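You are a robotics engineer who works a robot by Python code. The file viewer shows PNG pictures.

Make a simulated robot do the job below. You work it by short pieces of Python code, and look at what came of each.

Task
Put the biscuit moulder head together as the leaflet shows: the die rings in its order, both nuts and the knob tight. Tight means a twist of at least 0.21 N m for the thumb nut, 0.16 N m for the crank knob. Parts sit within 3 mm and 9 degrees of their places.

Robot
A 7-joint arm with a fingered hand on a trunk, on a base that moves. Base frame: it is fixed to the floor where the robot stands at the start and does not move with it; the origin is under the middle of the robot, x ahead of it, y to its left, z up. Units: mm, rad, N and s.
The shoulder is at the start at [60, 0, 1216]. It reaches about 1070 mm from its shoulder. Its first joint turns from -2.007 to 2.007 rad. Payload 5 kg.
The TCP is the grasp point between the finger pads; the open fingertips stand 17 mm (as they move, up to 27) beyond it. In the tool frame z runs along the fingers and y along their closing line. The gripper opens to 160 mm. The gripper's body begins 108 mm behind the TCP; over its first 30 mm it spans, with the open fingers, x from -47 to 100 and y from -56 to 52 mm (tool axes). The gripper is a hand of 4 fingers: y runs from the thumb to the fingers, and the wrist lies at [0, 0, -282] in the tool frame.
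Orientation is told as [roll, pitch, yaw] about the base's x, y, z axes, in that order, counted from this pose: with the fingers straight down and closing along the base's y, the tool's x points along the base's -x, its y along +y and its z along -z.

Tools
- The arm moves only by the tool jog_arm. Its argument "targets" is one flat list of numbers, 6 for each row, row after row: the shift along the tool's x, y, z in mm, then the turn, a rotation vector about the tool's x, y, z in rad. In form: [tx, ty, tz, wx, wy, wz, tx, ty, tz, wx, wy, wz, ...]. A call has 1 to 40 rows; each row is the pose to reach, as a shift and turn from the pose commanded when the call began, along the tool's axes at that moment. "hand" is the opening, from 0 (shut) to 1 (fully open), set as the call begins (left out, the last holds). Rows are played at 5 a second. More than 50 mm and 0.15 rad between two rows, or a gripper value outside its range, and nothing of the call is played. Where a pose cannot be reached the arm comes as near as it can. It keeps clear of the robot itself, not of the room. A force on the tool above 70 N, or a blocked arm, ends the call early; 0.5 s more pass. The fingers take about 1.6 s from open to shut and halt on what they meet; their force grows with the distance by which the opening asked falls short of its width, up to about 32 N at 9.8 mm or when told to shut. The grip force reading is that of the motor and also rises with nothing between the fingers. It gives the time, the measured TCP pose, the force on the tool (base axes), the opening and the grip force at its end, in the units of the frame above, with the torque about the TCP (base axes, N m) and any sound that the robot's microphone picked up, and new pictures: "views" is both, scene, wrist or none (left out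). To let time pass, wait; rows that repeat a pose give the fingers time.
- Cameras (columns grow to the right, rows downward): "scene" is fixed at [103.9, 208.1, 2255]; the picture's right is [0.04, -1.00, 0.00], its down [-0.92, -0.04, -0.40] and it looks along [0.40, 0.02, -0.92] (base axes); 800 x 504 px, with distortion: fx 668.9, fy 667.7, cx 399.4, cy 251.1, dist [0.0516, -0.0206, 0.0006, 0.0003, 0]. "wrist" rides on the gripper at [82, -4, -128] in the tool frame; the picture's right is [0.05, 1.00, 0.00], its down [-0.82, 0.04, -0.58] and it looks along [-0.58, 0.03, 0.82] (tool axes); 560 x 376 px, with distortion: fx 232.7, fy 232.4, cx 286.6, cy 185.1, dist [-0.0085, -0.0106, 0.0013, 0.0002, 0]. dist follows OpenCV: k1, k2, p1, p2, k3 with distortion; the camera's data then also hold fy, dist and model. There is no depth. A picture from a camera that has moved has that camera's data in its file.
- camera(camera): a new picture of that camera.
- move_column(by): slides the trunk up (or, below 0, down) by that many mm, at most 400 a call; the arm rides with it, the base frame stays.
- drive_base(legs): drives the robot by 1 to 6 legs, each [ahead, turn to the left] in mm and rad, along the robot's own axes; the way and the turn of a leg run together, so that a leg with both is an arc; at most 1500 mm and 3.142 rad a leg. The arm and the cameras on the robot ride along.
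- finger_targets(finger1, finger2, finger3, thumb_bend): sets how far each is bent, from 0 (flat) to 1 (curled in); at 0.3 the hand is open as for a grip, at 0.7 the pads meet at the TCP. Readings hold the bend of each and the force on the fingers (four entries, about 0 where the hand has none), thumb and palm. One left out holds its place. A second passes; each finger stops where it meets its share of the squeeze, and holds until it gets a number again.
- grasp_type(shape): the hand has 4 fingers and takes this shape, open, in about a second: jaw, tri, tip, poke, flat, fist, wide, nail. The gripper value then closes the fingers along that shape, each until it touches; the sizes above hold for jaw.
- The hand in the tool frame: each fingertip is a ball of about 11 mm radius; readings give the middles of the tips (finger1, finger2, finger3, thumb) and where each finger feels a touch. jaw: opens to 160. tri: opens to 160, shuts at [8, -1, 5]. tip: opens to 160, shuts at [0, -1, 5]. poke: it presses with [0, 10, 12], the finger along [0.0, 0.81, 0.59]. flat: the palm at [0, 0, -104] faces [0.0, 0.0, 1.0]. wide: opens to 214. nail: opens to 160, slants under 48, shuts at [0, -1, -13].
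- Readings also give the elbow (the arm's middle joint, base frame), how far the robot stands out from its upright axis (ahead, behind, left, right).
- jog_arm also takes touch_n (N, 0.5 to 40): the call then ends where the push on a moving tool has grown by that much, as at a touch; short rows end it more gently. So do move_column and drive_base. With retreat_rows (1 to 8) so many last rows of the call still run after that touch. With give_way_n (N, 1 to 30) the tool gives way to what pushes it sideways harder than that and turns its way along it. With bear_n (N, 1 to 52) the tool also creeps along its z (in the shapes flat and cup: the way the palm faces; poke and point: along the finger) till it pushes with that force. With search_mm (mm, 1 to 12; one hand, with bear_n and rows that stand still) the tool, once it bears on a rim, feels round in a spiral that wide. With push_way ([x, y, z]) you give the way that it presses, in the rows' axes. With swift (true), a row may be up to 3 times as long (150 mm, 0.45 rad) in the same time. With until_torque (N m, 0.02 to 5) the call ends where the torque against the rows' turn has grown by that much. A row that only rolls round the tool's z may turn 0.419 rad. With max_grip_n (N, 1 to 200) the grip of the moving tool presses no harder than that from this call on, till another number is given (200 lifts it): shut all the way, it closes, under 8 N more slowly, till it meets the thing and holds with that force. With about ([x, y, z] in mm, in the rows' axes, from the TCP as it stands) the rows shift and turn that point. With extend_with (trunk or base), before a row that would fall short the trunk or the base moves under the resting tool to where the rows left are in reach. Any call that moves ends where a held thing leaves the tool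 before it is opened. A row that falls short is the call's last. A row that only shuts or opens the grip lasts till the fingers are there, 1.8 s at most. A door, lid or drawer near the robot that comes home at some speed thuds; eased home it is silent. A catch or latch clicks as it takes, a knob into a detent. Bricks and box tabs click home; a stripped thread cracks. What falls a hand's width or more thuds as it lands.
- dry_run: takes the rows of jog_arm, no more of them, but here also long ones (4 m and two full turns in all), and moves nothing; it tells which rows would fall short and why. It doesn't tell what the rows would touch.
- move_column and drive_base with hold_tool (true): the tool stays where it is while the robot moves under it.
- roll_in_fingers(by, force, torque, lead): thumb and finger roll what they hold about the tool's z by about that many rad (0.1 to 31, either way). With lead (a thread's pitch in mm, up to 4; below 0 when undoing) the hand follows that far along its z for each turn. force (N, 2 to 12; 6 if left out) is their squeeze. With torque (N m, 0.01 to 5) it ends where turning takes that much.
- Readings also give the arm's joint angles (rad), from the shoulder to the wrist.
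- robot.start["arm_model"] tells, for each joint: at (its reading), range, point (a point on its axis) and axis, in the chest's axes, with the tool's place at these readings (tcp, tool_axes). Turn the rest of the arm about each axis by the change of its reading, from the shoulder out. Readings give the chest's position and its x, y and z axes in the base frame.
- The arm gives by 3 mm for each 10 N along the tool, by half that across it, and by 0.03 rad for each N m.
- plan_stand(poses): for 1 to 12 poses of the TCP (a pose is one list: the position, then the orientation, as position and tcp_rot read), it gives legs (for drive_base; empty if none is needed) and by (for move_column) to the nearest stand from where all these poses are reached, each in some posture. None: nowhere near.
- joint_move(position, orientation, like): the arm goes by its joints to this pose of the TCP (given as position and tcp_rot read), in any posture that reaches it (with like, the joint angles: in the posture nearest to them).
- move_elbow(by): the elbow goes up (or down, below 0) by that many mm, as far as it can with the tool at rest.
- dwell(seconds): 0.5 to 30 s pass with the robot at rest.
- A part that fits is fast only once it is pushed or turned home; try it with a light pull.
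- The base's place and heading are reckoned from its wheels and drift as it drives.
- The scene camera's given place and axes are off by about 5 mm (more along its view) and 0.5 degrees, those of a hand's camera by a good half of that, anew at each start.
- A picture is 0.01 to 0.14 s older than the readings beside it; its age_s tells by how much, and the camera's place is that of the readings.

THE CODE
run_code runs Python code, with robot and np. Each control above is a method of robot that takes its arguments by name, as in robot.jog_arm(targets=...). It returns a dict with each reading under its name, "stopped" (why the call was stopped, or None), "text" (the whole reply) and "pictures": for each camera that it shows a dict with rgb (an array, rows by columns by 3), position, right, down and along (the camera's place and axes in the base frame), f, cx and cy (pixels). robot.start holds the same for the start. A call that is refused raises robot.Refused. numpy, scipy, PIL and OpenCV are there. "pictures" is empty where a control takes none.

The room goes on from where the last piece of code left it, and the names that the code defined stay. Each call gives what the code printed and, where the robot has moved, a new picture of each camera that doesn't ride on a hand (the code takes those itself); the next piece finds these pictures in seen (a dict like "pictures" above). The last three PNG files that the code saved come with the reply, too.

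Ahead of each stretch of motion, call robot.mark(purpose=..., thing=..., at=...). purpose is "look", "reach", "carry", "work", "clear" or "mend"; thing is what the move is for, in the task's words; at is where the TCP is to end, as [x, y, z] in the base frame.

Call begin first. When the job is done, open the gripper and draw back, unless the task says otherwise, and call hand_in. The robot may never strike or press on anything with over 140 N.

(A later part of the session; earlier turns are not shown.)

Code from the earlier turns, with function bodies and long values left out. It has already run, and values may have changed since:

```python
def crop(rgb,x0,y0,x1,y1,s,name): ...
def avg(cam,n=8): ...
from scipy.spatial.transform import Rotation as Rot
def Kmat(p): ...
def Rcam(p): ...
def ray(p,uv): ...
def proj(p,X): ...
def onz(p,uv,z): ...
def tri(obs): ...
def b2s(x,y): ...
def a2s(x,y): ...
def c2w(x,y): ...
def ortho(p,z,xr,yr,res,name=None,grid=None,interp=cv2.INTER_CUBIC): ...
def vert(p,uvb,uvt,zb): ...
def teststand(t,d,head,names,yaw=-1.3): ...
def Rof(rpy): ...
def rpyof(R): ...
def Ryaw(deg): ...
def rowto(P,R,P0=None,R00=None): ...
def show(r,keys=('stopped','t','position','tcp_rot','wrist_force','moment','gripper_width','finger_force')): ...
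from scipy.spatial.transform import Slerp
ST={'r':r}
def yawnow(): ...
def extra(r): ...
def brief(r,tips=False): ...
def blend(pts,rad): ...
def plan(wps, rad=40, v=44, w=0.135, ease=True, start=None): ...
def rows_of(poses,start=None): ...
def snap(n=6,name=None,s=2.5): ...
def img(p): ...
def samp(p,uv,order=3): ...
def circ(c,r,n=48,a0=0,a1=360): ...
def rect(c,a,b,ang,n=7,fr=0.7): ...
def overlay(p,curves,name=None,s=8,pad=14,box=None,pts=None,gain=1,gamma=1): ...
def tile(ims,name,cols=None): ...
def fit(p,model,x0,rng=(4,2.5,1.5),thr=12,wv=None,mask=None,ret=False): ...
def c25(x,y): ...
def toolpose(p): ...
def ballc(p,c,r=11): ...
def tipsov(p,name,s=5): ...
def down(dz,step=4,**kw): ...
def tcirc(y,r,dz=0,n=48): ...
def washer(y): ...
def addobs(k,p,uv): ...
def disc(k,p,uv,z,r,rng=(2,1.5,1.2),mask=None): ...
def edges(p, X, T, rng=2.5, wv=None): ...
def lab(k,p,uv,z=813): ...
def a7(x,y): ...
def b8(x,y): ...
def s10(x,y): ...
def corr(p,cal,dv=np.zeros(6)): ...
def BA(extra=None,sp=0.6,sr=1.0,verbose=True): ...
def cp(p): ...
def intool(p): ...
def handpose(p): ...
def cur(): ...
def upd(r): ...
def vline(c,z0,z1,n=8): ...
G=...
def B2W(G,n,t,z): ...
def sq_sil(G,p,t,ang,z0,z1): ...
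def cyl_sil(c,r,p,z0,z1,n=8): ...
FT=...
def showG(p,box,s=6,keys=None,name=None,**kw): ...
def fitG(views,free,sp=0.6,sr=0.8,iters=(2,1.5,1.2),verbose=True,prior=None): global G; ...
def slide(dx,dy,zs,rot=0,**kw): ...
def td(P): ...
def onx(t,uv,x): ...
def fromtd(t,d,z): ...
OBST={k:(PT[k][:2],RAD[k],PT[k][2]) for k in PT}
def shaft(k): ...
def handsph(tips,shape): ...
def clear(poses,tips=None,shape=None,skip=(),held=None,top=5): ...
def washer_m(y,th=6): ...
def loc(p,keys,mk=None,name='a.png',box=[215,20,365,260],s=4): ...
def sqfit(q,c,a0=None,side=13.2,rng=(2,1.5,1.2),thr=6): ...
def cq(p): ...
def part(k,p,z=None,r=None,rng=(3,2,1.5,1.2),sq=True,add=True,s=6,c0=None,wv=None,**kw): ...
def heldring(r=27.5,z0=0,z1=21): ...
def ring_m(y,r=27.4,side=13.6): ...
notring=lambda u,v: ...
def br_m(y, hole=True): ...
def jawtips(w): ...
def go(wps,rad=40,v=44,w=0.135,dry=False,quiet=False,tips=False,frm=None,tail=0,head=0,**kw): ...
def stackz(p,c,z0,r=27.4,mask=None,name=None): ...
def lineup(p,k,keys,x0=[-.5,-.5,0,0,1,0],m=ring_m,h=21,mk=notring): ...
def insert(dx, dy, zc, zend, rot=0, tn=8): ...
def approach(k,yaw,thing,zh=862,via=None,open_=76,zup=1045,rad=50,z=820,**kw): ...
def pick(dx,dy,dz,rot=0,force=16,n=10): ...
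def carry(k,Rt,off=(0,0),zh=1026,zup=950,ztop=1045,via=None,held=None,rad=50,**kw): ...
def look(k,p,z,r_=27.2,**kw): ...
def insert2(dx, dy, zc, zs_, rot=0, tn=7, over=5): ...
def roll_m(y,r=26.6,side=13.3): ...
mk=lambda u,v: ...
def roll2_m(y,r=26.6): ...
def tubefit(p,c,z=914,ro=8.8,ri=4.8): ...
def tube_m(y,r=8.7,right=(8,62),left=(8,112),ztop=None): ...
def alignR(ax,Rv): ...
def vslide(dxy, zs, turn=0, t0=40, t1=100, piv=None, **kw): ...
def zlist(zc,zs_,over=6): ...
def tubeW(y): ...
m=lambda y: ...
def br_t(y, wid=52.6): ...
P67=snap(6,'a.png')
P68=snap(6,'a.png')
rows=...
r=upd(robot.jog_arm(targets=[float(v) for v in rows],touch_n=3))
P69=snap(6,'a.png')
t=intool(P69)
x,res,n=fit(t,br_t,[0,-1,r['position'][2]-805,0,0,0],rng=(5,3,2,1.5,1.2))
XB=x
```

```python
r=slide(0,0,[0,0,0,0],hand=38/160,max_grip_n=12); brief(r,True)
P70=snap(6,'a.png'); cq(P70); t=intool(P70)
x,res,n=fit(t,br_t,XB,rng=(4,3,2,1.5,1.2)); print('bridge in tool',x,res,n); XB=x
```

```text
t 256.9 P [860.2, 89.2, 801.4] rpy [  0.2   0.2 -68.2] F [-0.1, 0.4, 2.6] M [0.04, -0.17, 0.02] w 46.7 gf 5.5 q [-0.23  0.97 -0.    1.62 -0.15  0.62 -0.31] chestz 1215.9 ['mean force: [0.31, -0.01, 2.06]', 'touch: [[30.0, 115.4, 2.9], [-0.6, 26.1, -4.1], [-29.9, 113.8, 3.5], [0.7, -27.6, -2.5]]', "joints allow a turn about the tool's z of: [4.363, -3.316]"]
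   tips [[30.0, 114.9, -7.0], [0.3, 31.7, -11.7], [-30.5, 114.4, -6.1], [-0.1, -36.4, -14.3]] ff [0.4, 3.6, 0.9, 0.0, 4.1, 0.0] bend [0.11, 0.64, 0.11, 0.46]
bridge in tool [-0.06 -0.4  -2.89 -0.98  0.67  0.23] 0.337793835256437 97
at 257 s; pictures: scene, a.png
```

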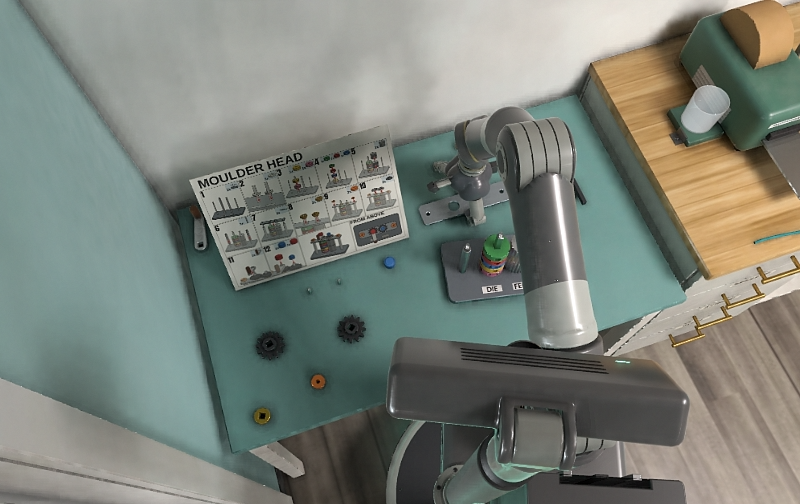

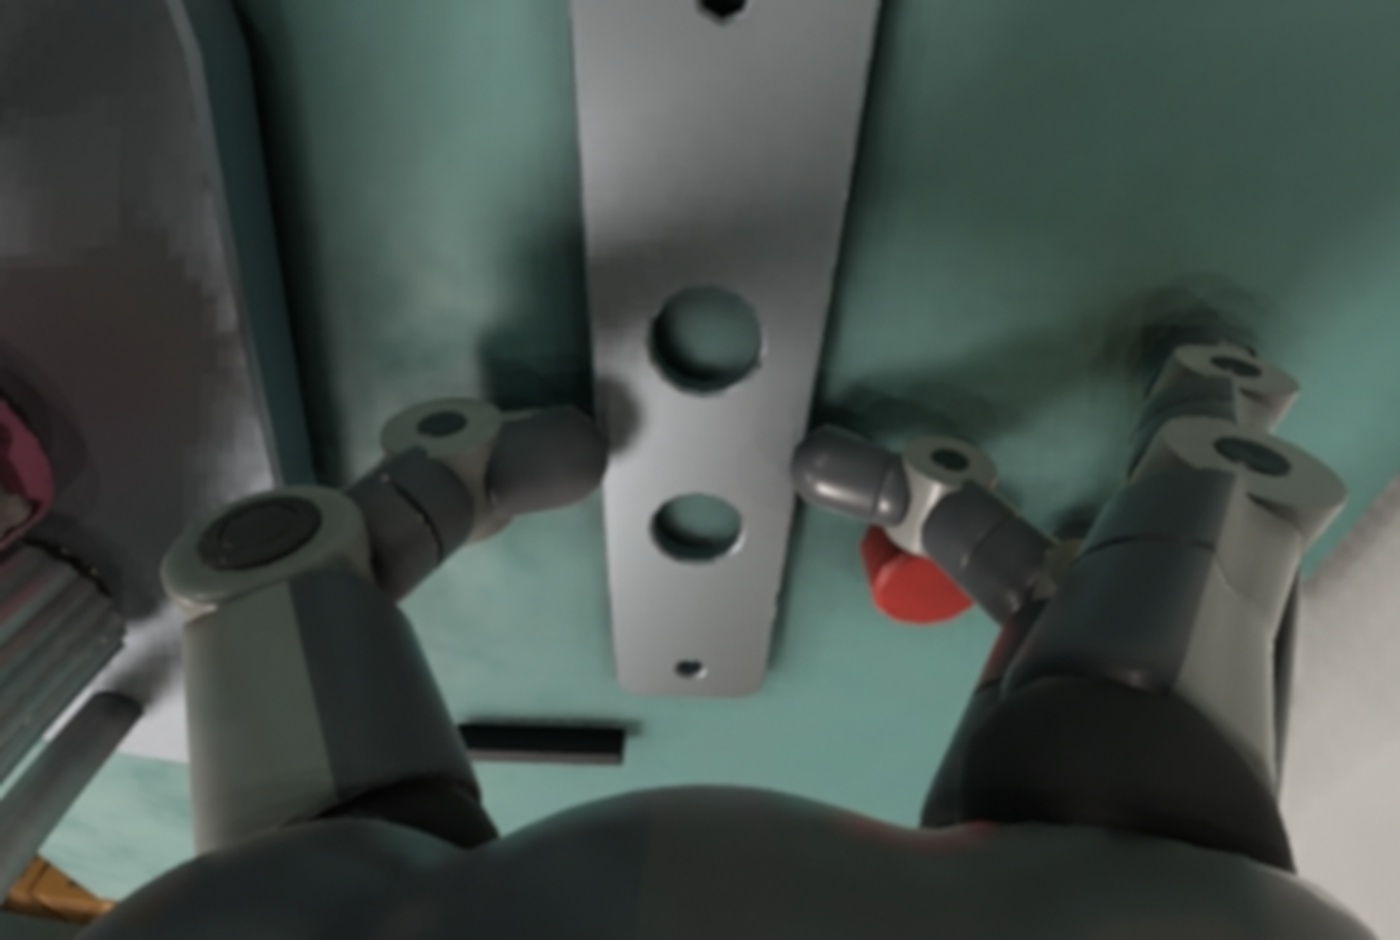

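```python
tgB=np.array([G['ox'],G['oy']])
robot.mark(purpose='carry',thing='bridge plate',at=[float(tgB[0]),float(tgB[1]),940.])
r=slide(0,0,[-1,-3,-6,-9,-11,-11,-11],hand=0); brief(r,True)
P71=snap(6,'a.png'); cq(P71); t=intool(P71)
x,res,n=fit(t,br_t,XB,rng=(6,4,3,2,1.5,1.2)); print('bridge in tool',x,res,n); XB=x
overlay(t,[br_t(x)[0]],'b.png',4,box=[170,0,400,300]);
```

```text
t 258.5 P [860.1, 91.0, 811.8] rpy [  0.1   0.1 -68.4] F [0.0, -1.1, -0.1] M [0.01, 0.05, 0.02] w 25.2 gf 0.0 q [-0.23  0.96 -0.    1.63 -0.16  0.64 -0.32] chestz 1215.9 ["joints allow a turn about the tool's z of: [4.363, -3.316]", 'stopped in row 6: the held thing left the tool; the commanded pose is now the measured one']
   tips [[29.6, 122.8, -14.5], [0.4, 20.9, -11.5], [-29.8, 123.2, -13.2], [0.4, -26.6, -14.1]] ff [0.0, 0.0, 0.0, 0.0, 0.0, 0.0] bend [0.03, 0.7, 0.03, 0.53]
bridge in tool [ 0.26  1.02  6.29 -1.18  0.2   0.7 ] 0.2820724535393278 88
at 259 s; pictures: scene, a.png, b.png
```

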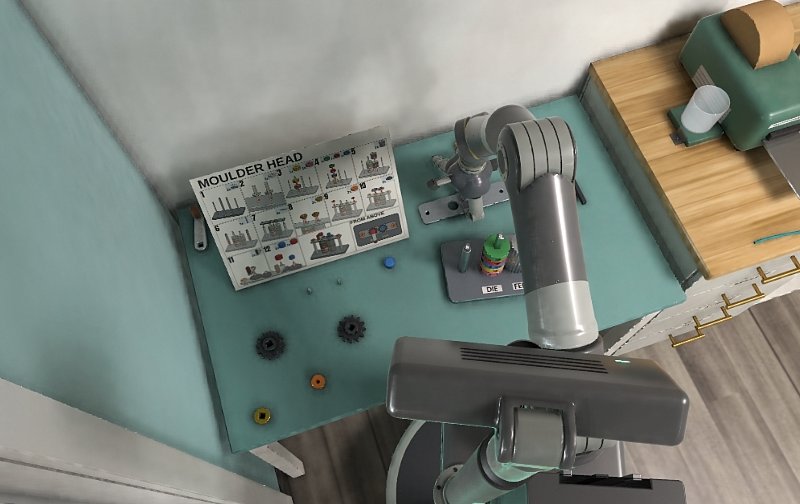

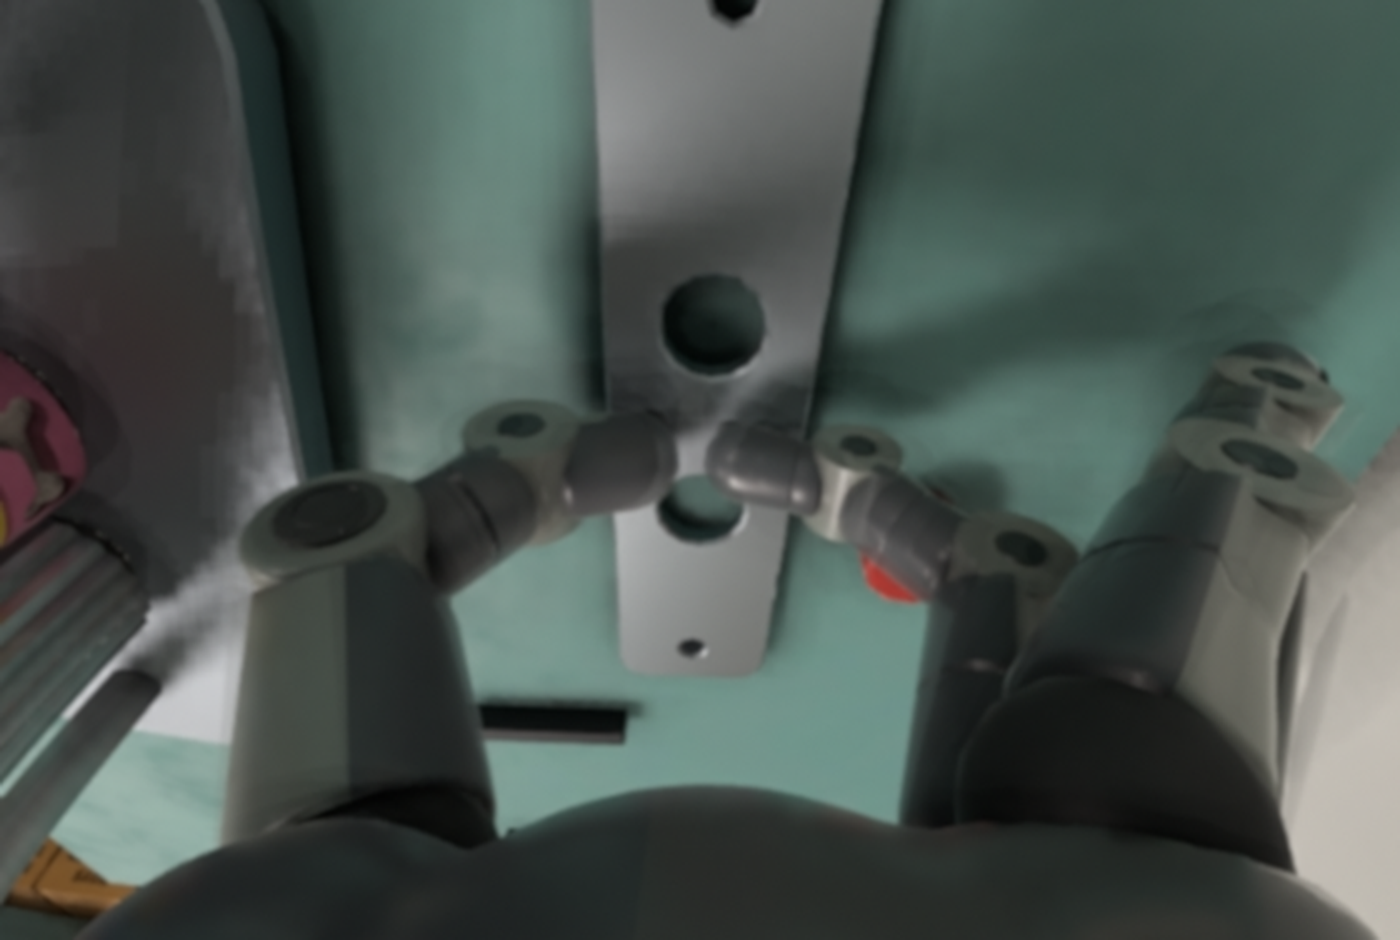

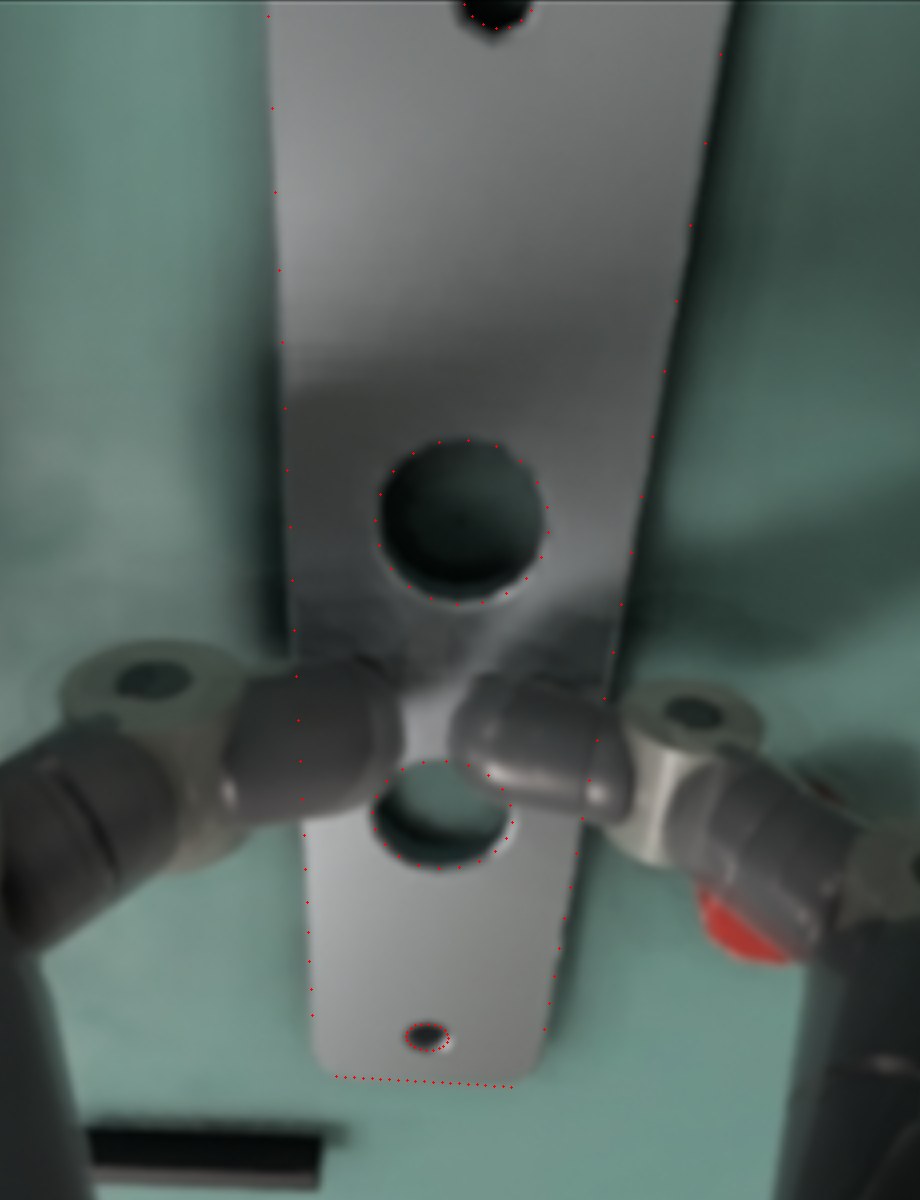

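```python
robot.mark(purpose='mend',thing='bridge plate',at=[860.,90.,801.])
ST['cR']=Rof(ST['r']['tcp_rot']); a=-np.radians(1.4); rz=np.radians(0.5)
rows=[]
for z,f in ((0,.3),(0,.6),(0,1),(1,1),(3,1),(5.5,1),(7.5,1),(8.7,1),(9.2,1)): rows+=[.2,1.8*f,z,a*f,0,rz*f]
r=robot.jog_arm(targets=[float(v) for v in rows],hand=48/160,touch_n=3); ST['cR']=ST['cR']@Rot.from_rotvec([a,0,rz]).as_matrix(); upd(r); brief(r,True)
P72=snap(8,'a.png'); cq(P72); t=intool(P72)
x,res,n=fit(t,br_t,[0,-1,-3,0,.5,0],rng=(4,3,2,1.5,1.2)); print('bridge in tool',x,res,n); XB=x
def br_c(y,rx=0,ry=.5): return br_t([y[0],y[1],y[2],rx,ry,y[3]])
for p in (P67,P69,P70,P71,P72):
    al=np.degrees(p['r']['tcp_rot'][0]); t=intool(p)
    print(p['r']['position'],round(al,1),fit(t,lambda y:br_c(y,al),[0,0,p['r']['position'][2]-805,0],rng=(4,3,2,1.5,1.2)))
```

```text
t 261.5 P [860.9, 90.9, 801.6] rpy [  1.3   0.  -68.6] F [-0.3, -0.9, 0.9] M [0.0, -0.04, 0.02] w 48.6 gf 0.0 q [-0.23  0.97 -0.    1.64 -0.14  0.59 -0.3 ] chestz 1215.9 ['touch: [-, -, -, [0.0, -27.6, -6.4]]', "joints allow a turn about the tool's z of: [4.363, -3.316]"]
   tips [[30.2, 124.4, -14.9], [0.3, 34.4, -12.6], [-29.3, 124.2, -15.0], [-0.3, -36.7, -14.3]] ff [0.2, 0.0, 0.0, 0.0, 0.8, 0.0] bend [0.01, 0.62, 0.02, 0.44]
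bridge in tool [ 0.25 -0.28 -3.05 -0.2   0.56  0.38] 0.3891755566433476 97
[858.7, 90.7, 805.6] 1.3 (array([-0.13, -1.05,  0.13,  0.4 ]), np.float64(0.4751512183412322), np.int64(97))
[859.6, 89.1, 801.7] 0.2 (array([ 0.21, -0.12, -3.4 ,  0.23]), np.float64(0.34162664857148817), np.int64(98))
[860.2, 89.2, 801.4] 0.2 (array([-0.04, -0.31, -2.76,  0.24]), np.float64(0.31032393203032893), np.int64(96))
[860.1, 91.0, 811.8] 0.1 (array([0.39, 1.08, 5.87, 0.75]), np.float64(0.28717458128802253), np.int64(87))
[860.9, 90.9, 801.6] 1.3 (array([ 0.33, -0.16, -3.16,  0.39]), np.float64(0.33921492289253985), np.int64(96))
at 262 s; pictures: scene, a.png
```

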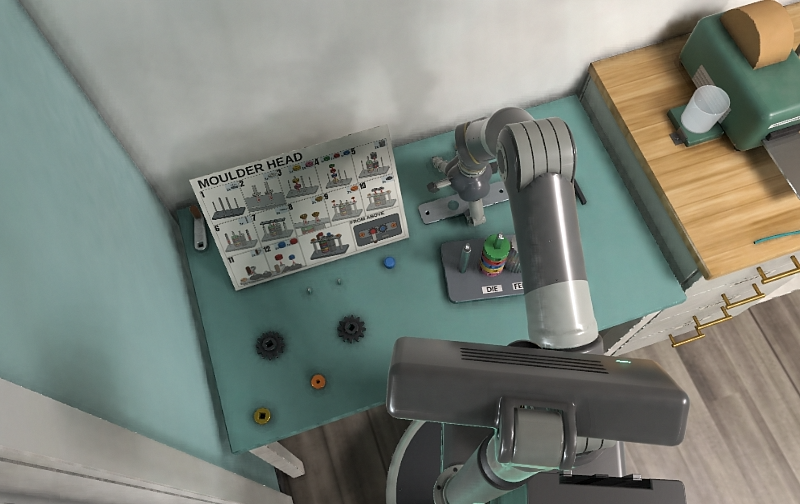

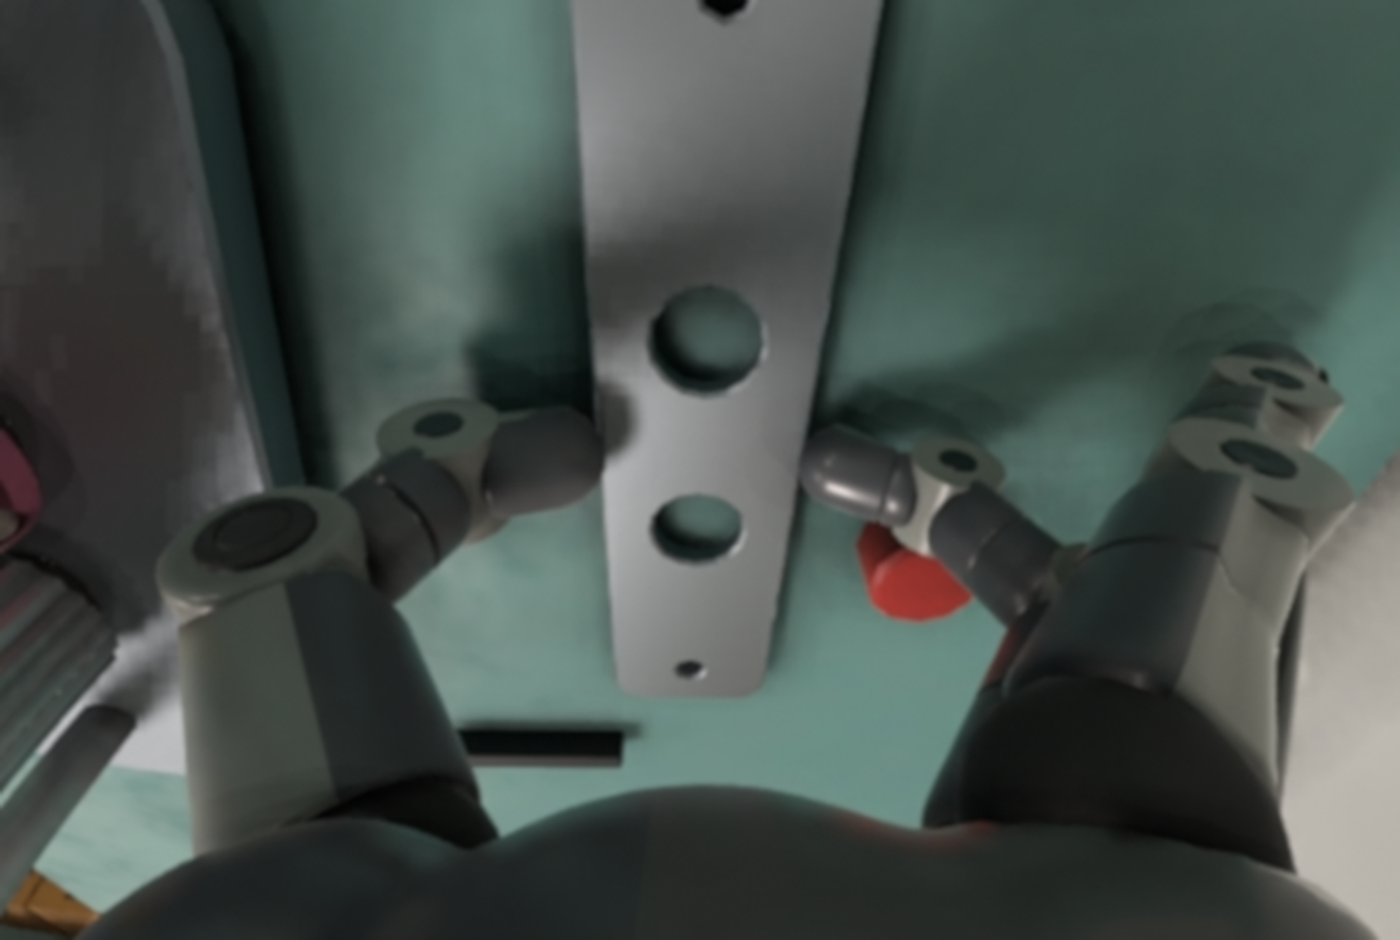

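```python
r=slide(0,0,[-.3]*9,hand=0,max_grip_n=24); brief(r,True)
P73=snap(8,'a.png'); cq(P73); t=intool(P73)
x,res,n=fit(t,br_t,XB,rng=(4,3,2,1.5,1.2)); print('bridge in tool',x,res,n); XB=x
```

```text
t 264.0 P [862.9, 92.6, 803.7] rpy [  1.7   0.  -68.6] F [1.3, 0.4, 1.8] M [0.07, -0.2, 0.02] w 45.4 gf 18.2 q [-0.22  0.96  0.    1.64 -0.14  0.58 -0.3 ] chestz 1215.9 ['mean force: [-0.25, -0.27, 1.17]', 'touch: [[29.9, 108.9, 7.3], [-0.6, 25.6, -0.8], [-29.8, 108.3, 6.5], [-0.5, -28.1, -2.0]]', "joints allow a turn about the tool's z of: [4.363, -3.316]"]
   tips [[30.3, 108.5, -3.0], [-0.2, 32.0, -11.0], [-30.3, 109.6, -3.1], [0.0, -35.9, -14.3]] ff [1.4, 12.3, 1.0, 0.0, 12.9, 0.0] bend [0.15, 0.64, 0.16, 0.46]
bridge in tool [ 0.12 -0.52 -1.78  0.1   0.52  0.36] 0.2918668627957449 94
at 264 s; pictures: scene, a.png
```

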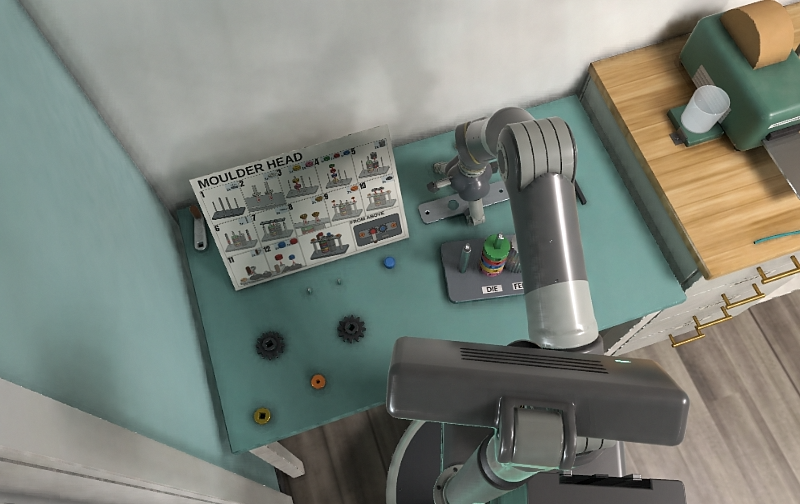

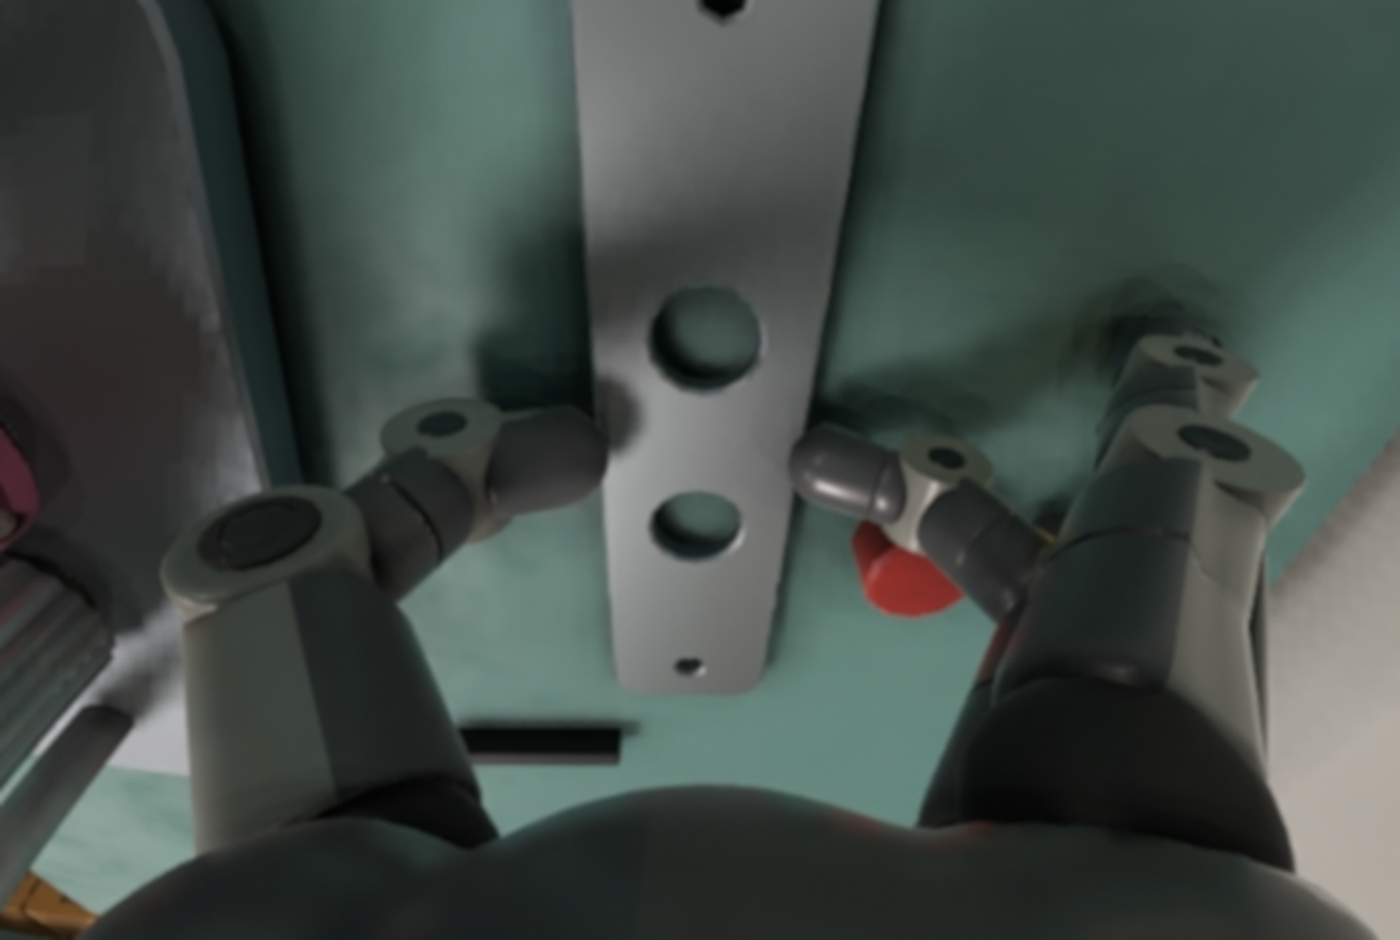

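```python
robot.mark(purpose='carry',thing='bridge plate',at=[float(tgB[0]),float(tgB[1]),940.])
r=slide(0,0,[-1.5,-4,-7,-10,-12,-13]); brief(r,True)
P74=snap(8,'a.png'); cq(P74); t=intool(P74)
x,res,n=fit(t,br_t,XB,rng=(6,4,3,2,1.5,1.2)); print('bridge in tool',x,res,n); XB=x
```

```text
t 265.7 P [860.9, 91.4, 813.2] rpy [  1.4   0.  -68.6] F [-0.7, -0.5, -1.8] M [0.0, -0.01, 0.02] w 45.2 gf 24.3 q [-0.23  0.94 -0.    1.65 -0.14  0.61 -0.3 ] chestz 1215.9 ['touch: [-, [0.1, 26.5, -1.1], -, [0.2, -27.8, -0.7]]', "joints allow a turn about the tool's z of: [4.363, -3.316]"]
   tips [[29.4, 94.4, 4.7], [-0.2, 32.0, -11.0], [-29.2, 93.4, 3.9], [-0.2, -36.8, -12.0]] ff [0.0, 18.3, 0.0, 0.0, 18.9, 0.0] bend [0.27, 0.64, 0.27, 0.46]
bridge in tool [ 0.03 -0.53 -2.04  0.23  0.84  0.33] 0.36771693103316994 99
at 266 s; pictures: scene, a.png
```

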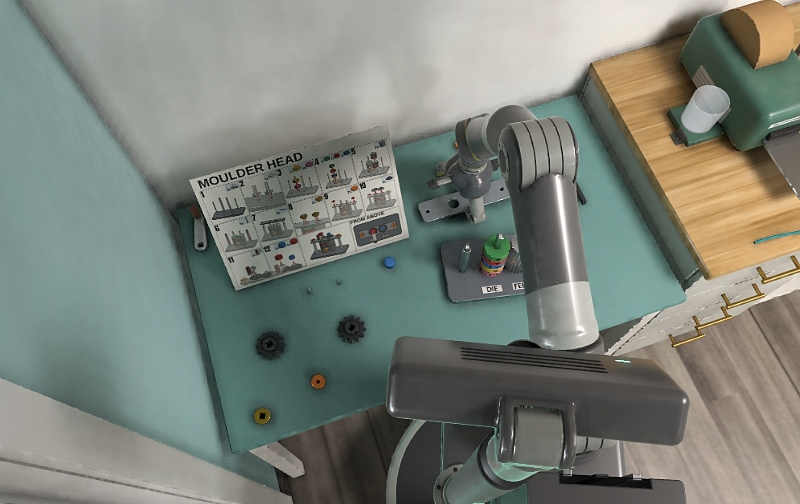

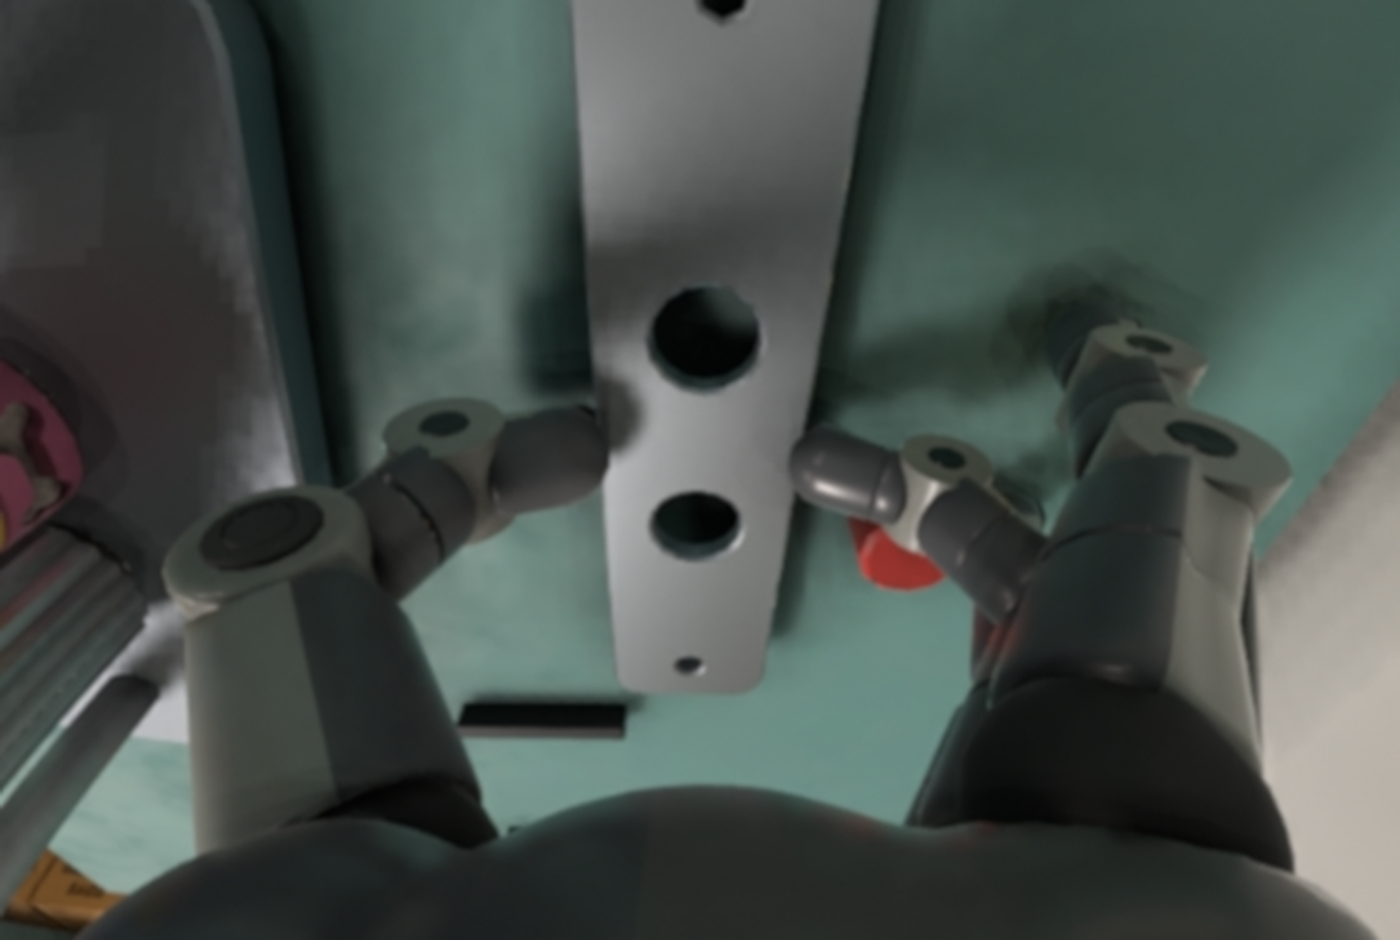

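```python
for i in range(7): OBST.pop('br%d'%i,None)
P,Rc=cur(); yaw0=np.degrees(rpyof(Rc)[2]); print(np.degrees(rpyof(Rc)))
Rt=Rot.from_euler('z',G['phi']-90+0.33-yaw0,degrees=True).as_matrix()@Rc
tg=np.r_[G['ox'],G['oy'],0]-Rt@[0.03,-.53,0]
held=np.array([[x_,y_,1,5] for x_ in np.linspace(-107,107,15) for y_ in (-21.5,0,21.5)])
Rm=Slerp([0,1],Rot.from_matrix([Rc,Rt]))([0.8])[0].as_matrix()
wps=[([P[0],P[1],930],Rc),([tg[0]+80,tg[1]+35,1030],Rm),([tg[0],tg[1],1030],Rt),([tg[0],tg[1],1012],Rt)]
ps=plan(wps,50,v=32); print(len(ps),clear(ps,held=held,skip=('table',),top=6))
r=go(wps,50,v=32,tips=True)
P75=snap(8,'a.png'); cq(P75); t=intool(P75)
x,res,n=fit(t,br_t,XB,rng=(6,4,3,2,1.5,1.2)); print('bridge in tool',x,res,n); XB=x
showG(P75,[60,0,460,300],3.5,name='b.png');
```

```text
[  1.46   0.06 -68.91]
13 [('knob', (3.5, 0, 18)), ('die', (7.0, 12, 58)), ('feed', (20.0, 12, 46)), ('plate', (36.2, 0, 26)), ('nutR', (36.6, 0, 18)), ('leaf', (43.1, 1, 72))]
t 268.8 P [695.8, 2.0, 1013.0] rpy [  1.3   0.1 -79.1] F [0.1, 0.1, -2.6] M [0.01, 0.01, 0.03] w 45.2 gf 23.6 q [-0.16  0.23 -0.07  2.26 -0.15  0.73 -0.3 ] chestz 1215.9 ['touch: [-, [-0.2, 26.1, -1.5], -, [0.4, -27.8, -0.5]]', "joints allow a turn about the tool's z of: [5.236, -3.491]"]
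   tips [[30.1, 93.5, 5.8], [-0.2, 32.0, -11.0], [-29.2, 93.4, 3.9], [-0.2, -36.8, -12.0]] ff [0.1, 18.1, 0.0, 0.0, 18.0, 0.0] bend [0.27, 0.64, 0.27, 0.46]
bridge in tool [-0.03 -0.89 -0.44  0.47 -0.02  0.12] 0.3009491363031469 110
at 269 s; pictures: scene, a.png, b.png
```

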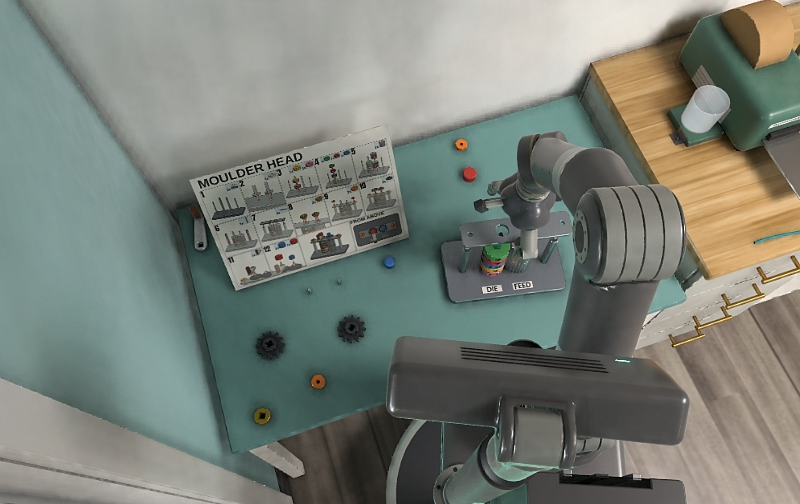

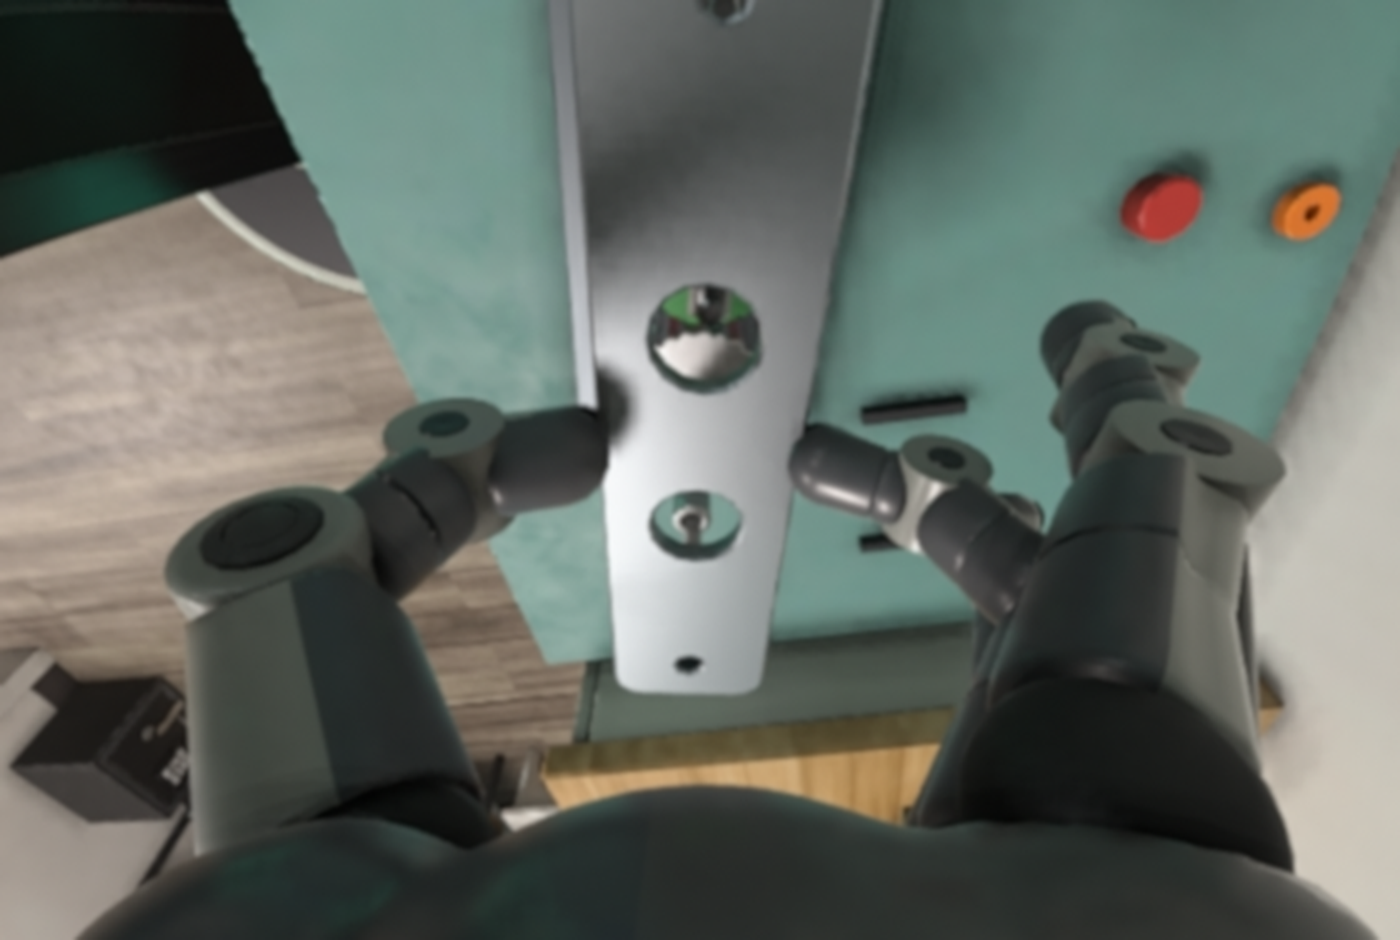

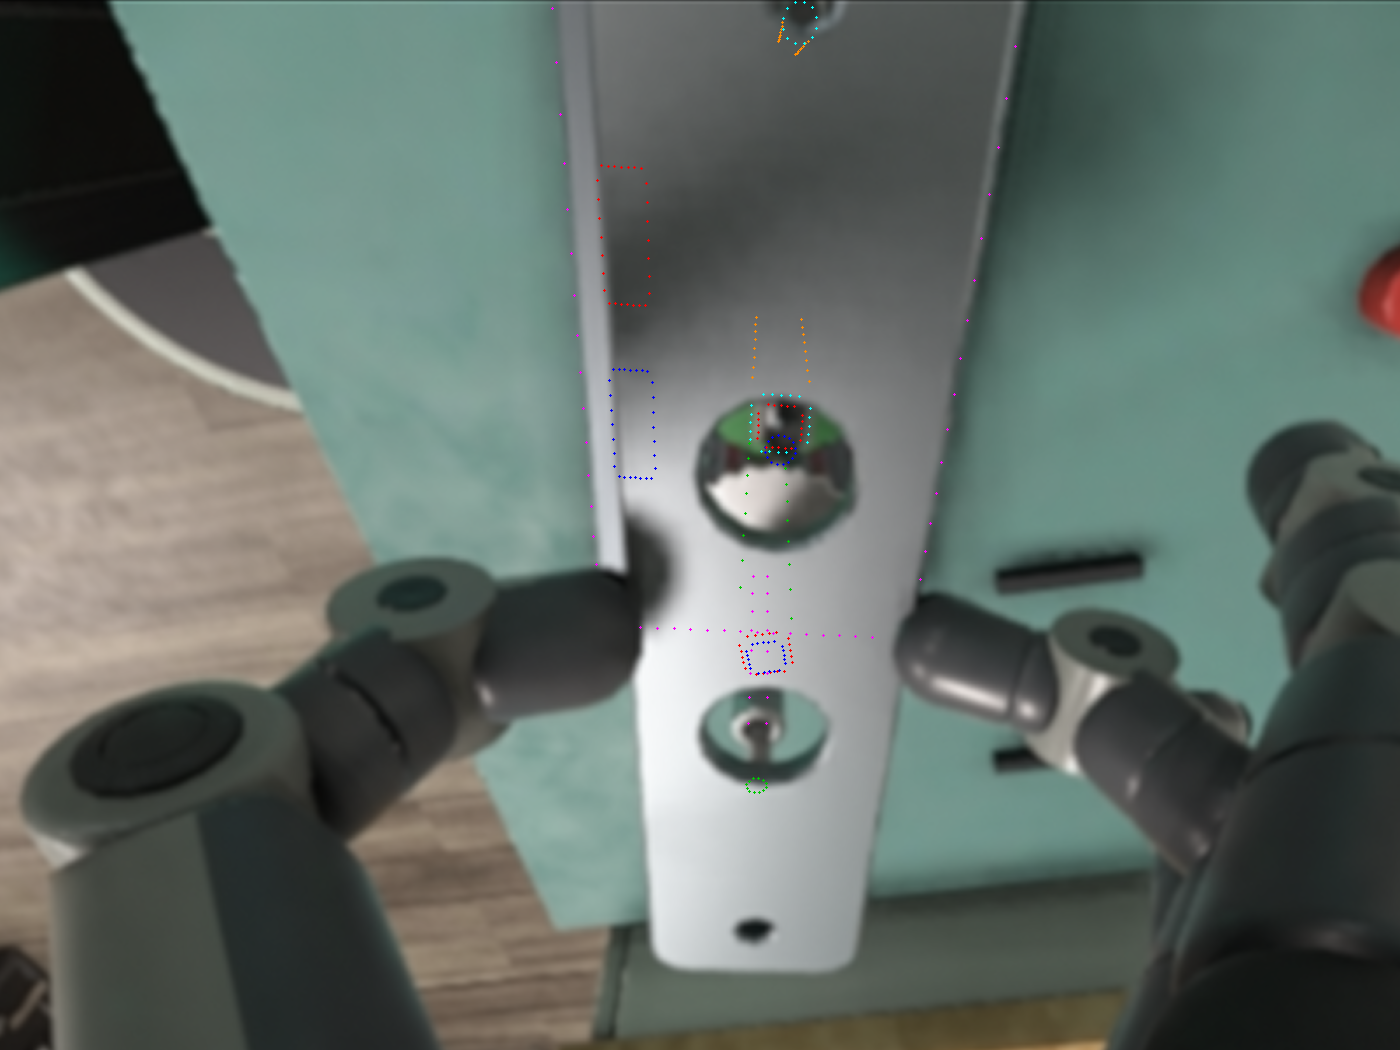

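```python
q=cq(P75); Ph,Rh=handpose(P75); print(Ph,np.degrees(rpyof(Rh)))
for k in ('pL','die','feed','pR'): print(k,Rh.T@(shaft(k)-Ph), 'at bridge level', Rh.T@(np.r_[shaft(k)[:2],Ph[2]]-Ph))
cv=[circ(shaft('pL'),4,24)[0],circ(np.r_[shaft('pL')[:2],932],8,24)[0],circ(np.r_[shaft('die')[:2],995.2],4,24)[0],circ(np.r_[shaft('pR')[:2],932],8,24)[0],circ(np.r_[shaft('die')[:2],932],27.4,72)[0]]
tile([overlay(q,cv,None,12,box=b,gamma=.6) for b in ([265,0,315,45],[257,110,307,160],[252,190,302,235])],'a.png')
t=intool(P75)
for p in (P74,P75):
    t=intool(p); x,res,n=fit(t,lambda y:br_t([y[0],y[1],-2,.2,y[3],y[2]]),[0,-.5,.3,.5],rng=(3,2,1.5,1.2)); print(x,res,n)
```

```text
[ 694.78    2.73 1012.35] [  1.43   0.2  -79.25]
pL [92.76 -0.38 54.8 ] at bridge level [92.96  0.98  0.36]
die [26.65 -0.52 29.79] at bridge level [26.76  0.22  0.1 ]
feed [-31.21  -1.21  30.93] at bridge level [-31.1   -0.44  -0.12]
pR [-97.49  -2.56  54.06] at bridge level [-97.3   -1.19  -0.38]
[ 0.03 -0.53  0.33  0.82] 0.36633485918258885 99
[ 0.09 -0.76  0.28  0.81] 0.39168797888193585 108
at 269 s; pictures: a.png
```

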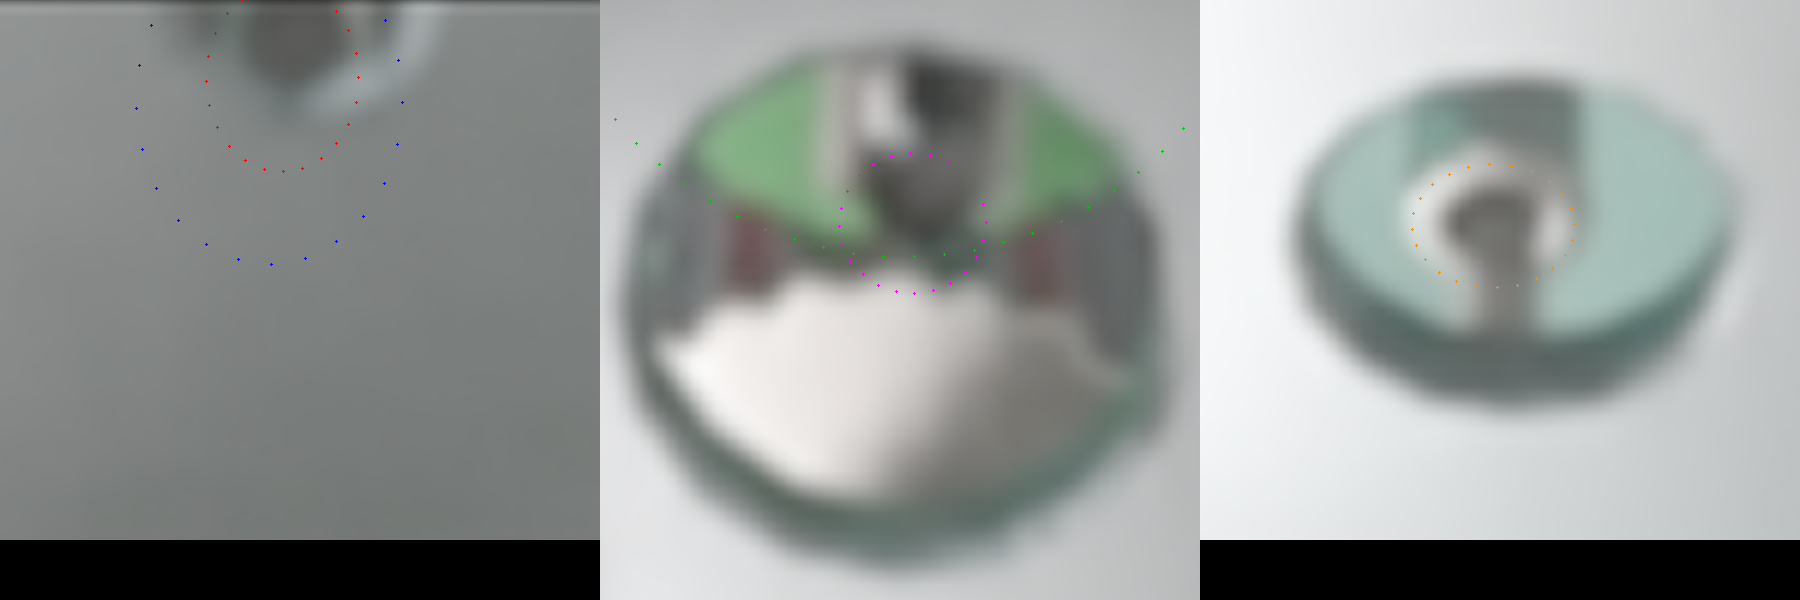

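```python
P,Rc=cur(); d=Rc@[-1.0,.7,0]
r=vslide(d[:2],[3,8,14,20,26,32,37,41,43],turn=-.6,t0=0,t1=8,touch_n=3); brief(r,True)
P76=snap(8,'a.png'); q=cq(P76); Ph,Rh=handpose(P76); print(Ph,np.degrees(rpyof(Rh)))
t=intool(P76); x,res,n=fit(t,lambda y:br_t([y[0],y[1],-2,.2,y[3],y[2]]),[0,-.5,.3,.5],rng=(3,2,1.5,1.2)); print(x,res,n)
for k in ('pL','die','feed','pR'): print(k,'at bridge level', Rh.T@(np.r_[shaft(k)[:2],Ph[2]]-Ph))
cv=[circ(shaft('pL'),4,24)[0],circ(shaft('pR'),4,24)[0],circ(np.r_[shaft('die')[:2],995.2],4,24)[0]]+[FT[k](G,q)[0] for k in ('Dtop','Ftop','Ftop2')]
tile([overlay(q,cv,None,10,box=b,gamma=.7) for b in ([262,0,317,45],[255,110,310,180],[250,185,305,255],[250,245,305,290])],'b.png',2)
```

```text
t 271.2 P [697.1, 0.3, 970.9] rpy [  1.4   0.2 -80.2] F [0.0, 0.4, -2.4] M [0.01, 0.0, 0.02] w 45.2 gf 24.1 q [-0.16  0.33 -0.06  2.28 -0.1   0.6  -0.26] chestz 1215.9 ['touch: [-, [0.2, 26.1, -1.2], -, [0.4, -28.2, -0.9]]', "joints allow a turn about the tool's z of: [5.061, -3.491]"]
   tips [[30.1, 93.5, 5.8], [-0.2, 32.0, -11.0], [-29.2, 93.4, 3.9], [-0.2, -36.8, -12.0]] ff [0.0, 19.1, 0.0, 0.0, 19.2, 0.0] bend [0.27, 0.64, 0.27, 0.46]
[696.12   0.35 970.52] [  1.41   0.08 -80.3 ]
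[ 0.63 -0.72  0.38  0.58] 0.4434834375035472 113
pL at bridge level [95.53 -1.64  0.09]
die at bridge level [29.33 -1.19  0.01]
feed at bridge level [-28.53  -0.79  -0.06]
pR at bridge level [-94.73  -0.34  -0.14]
at 271 s; pictures: scene, a.png, b.png
```

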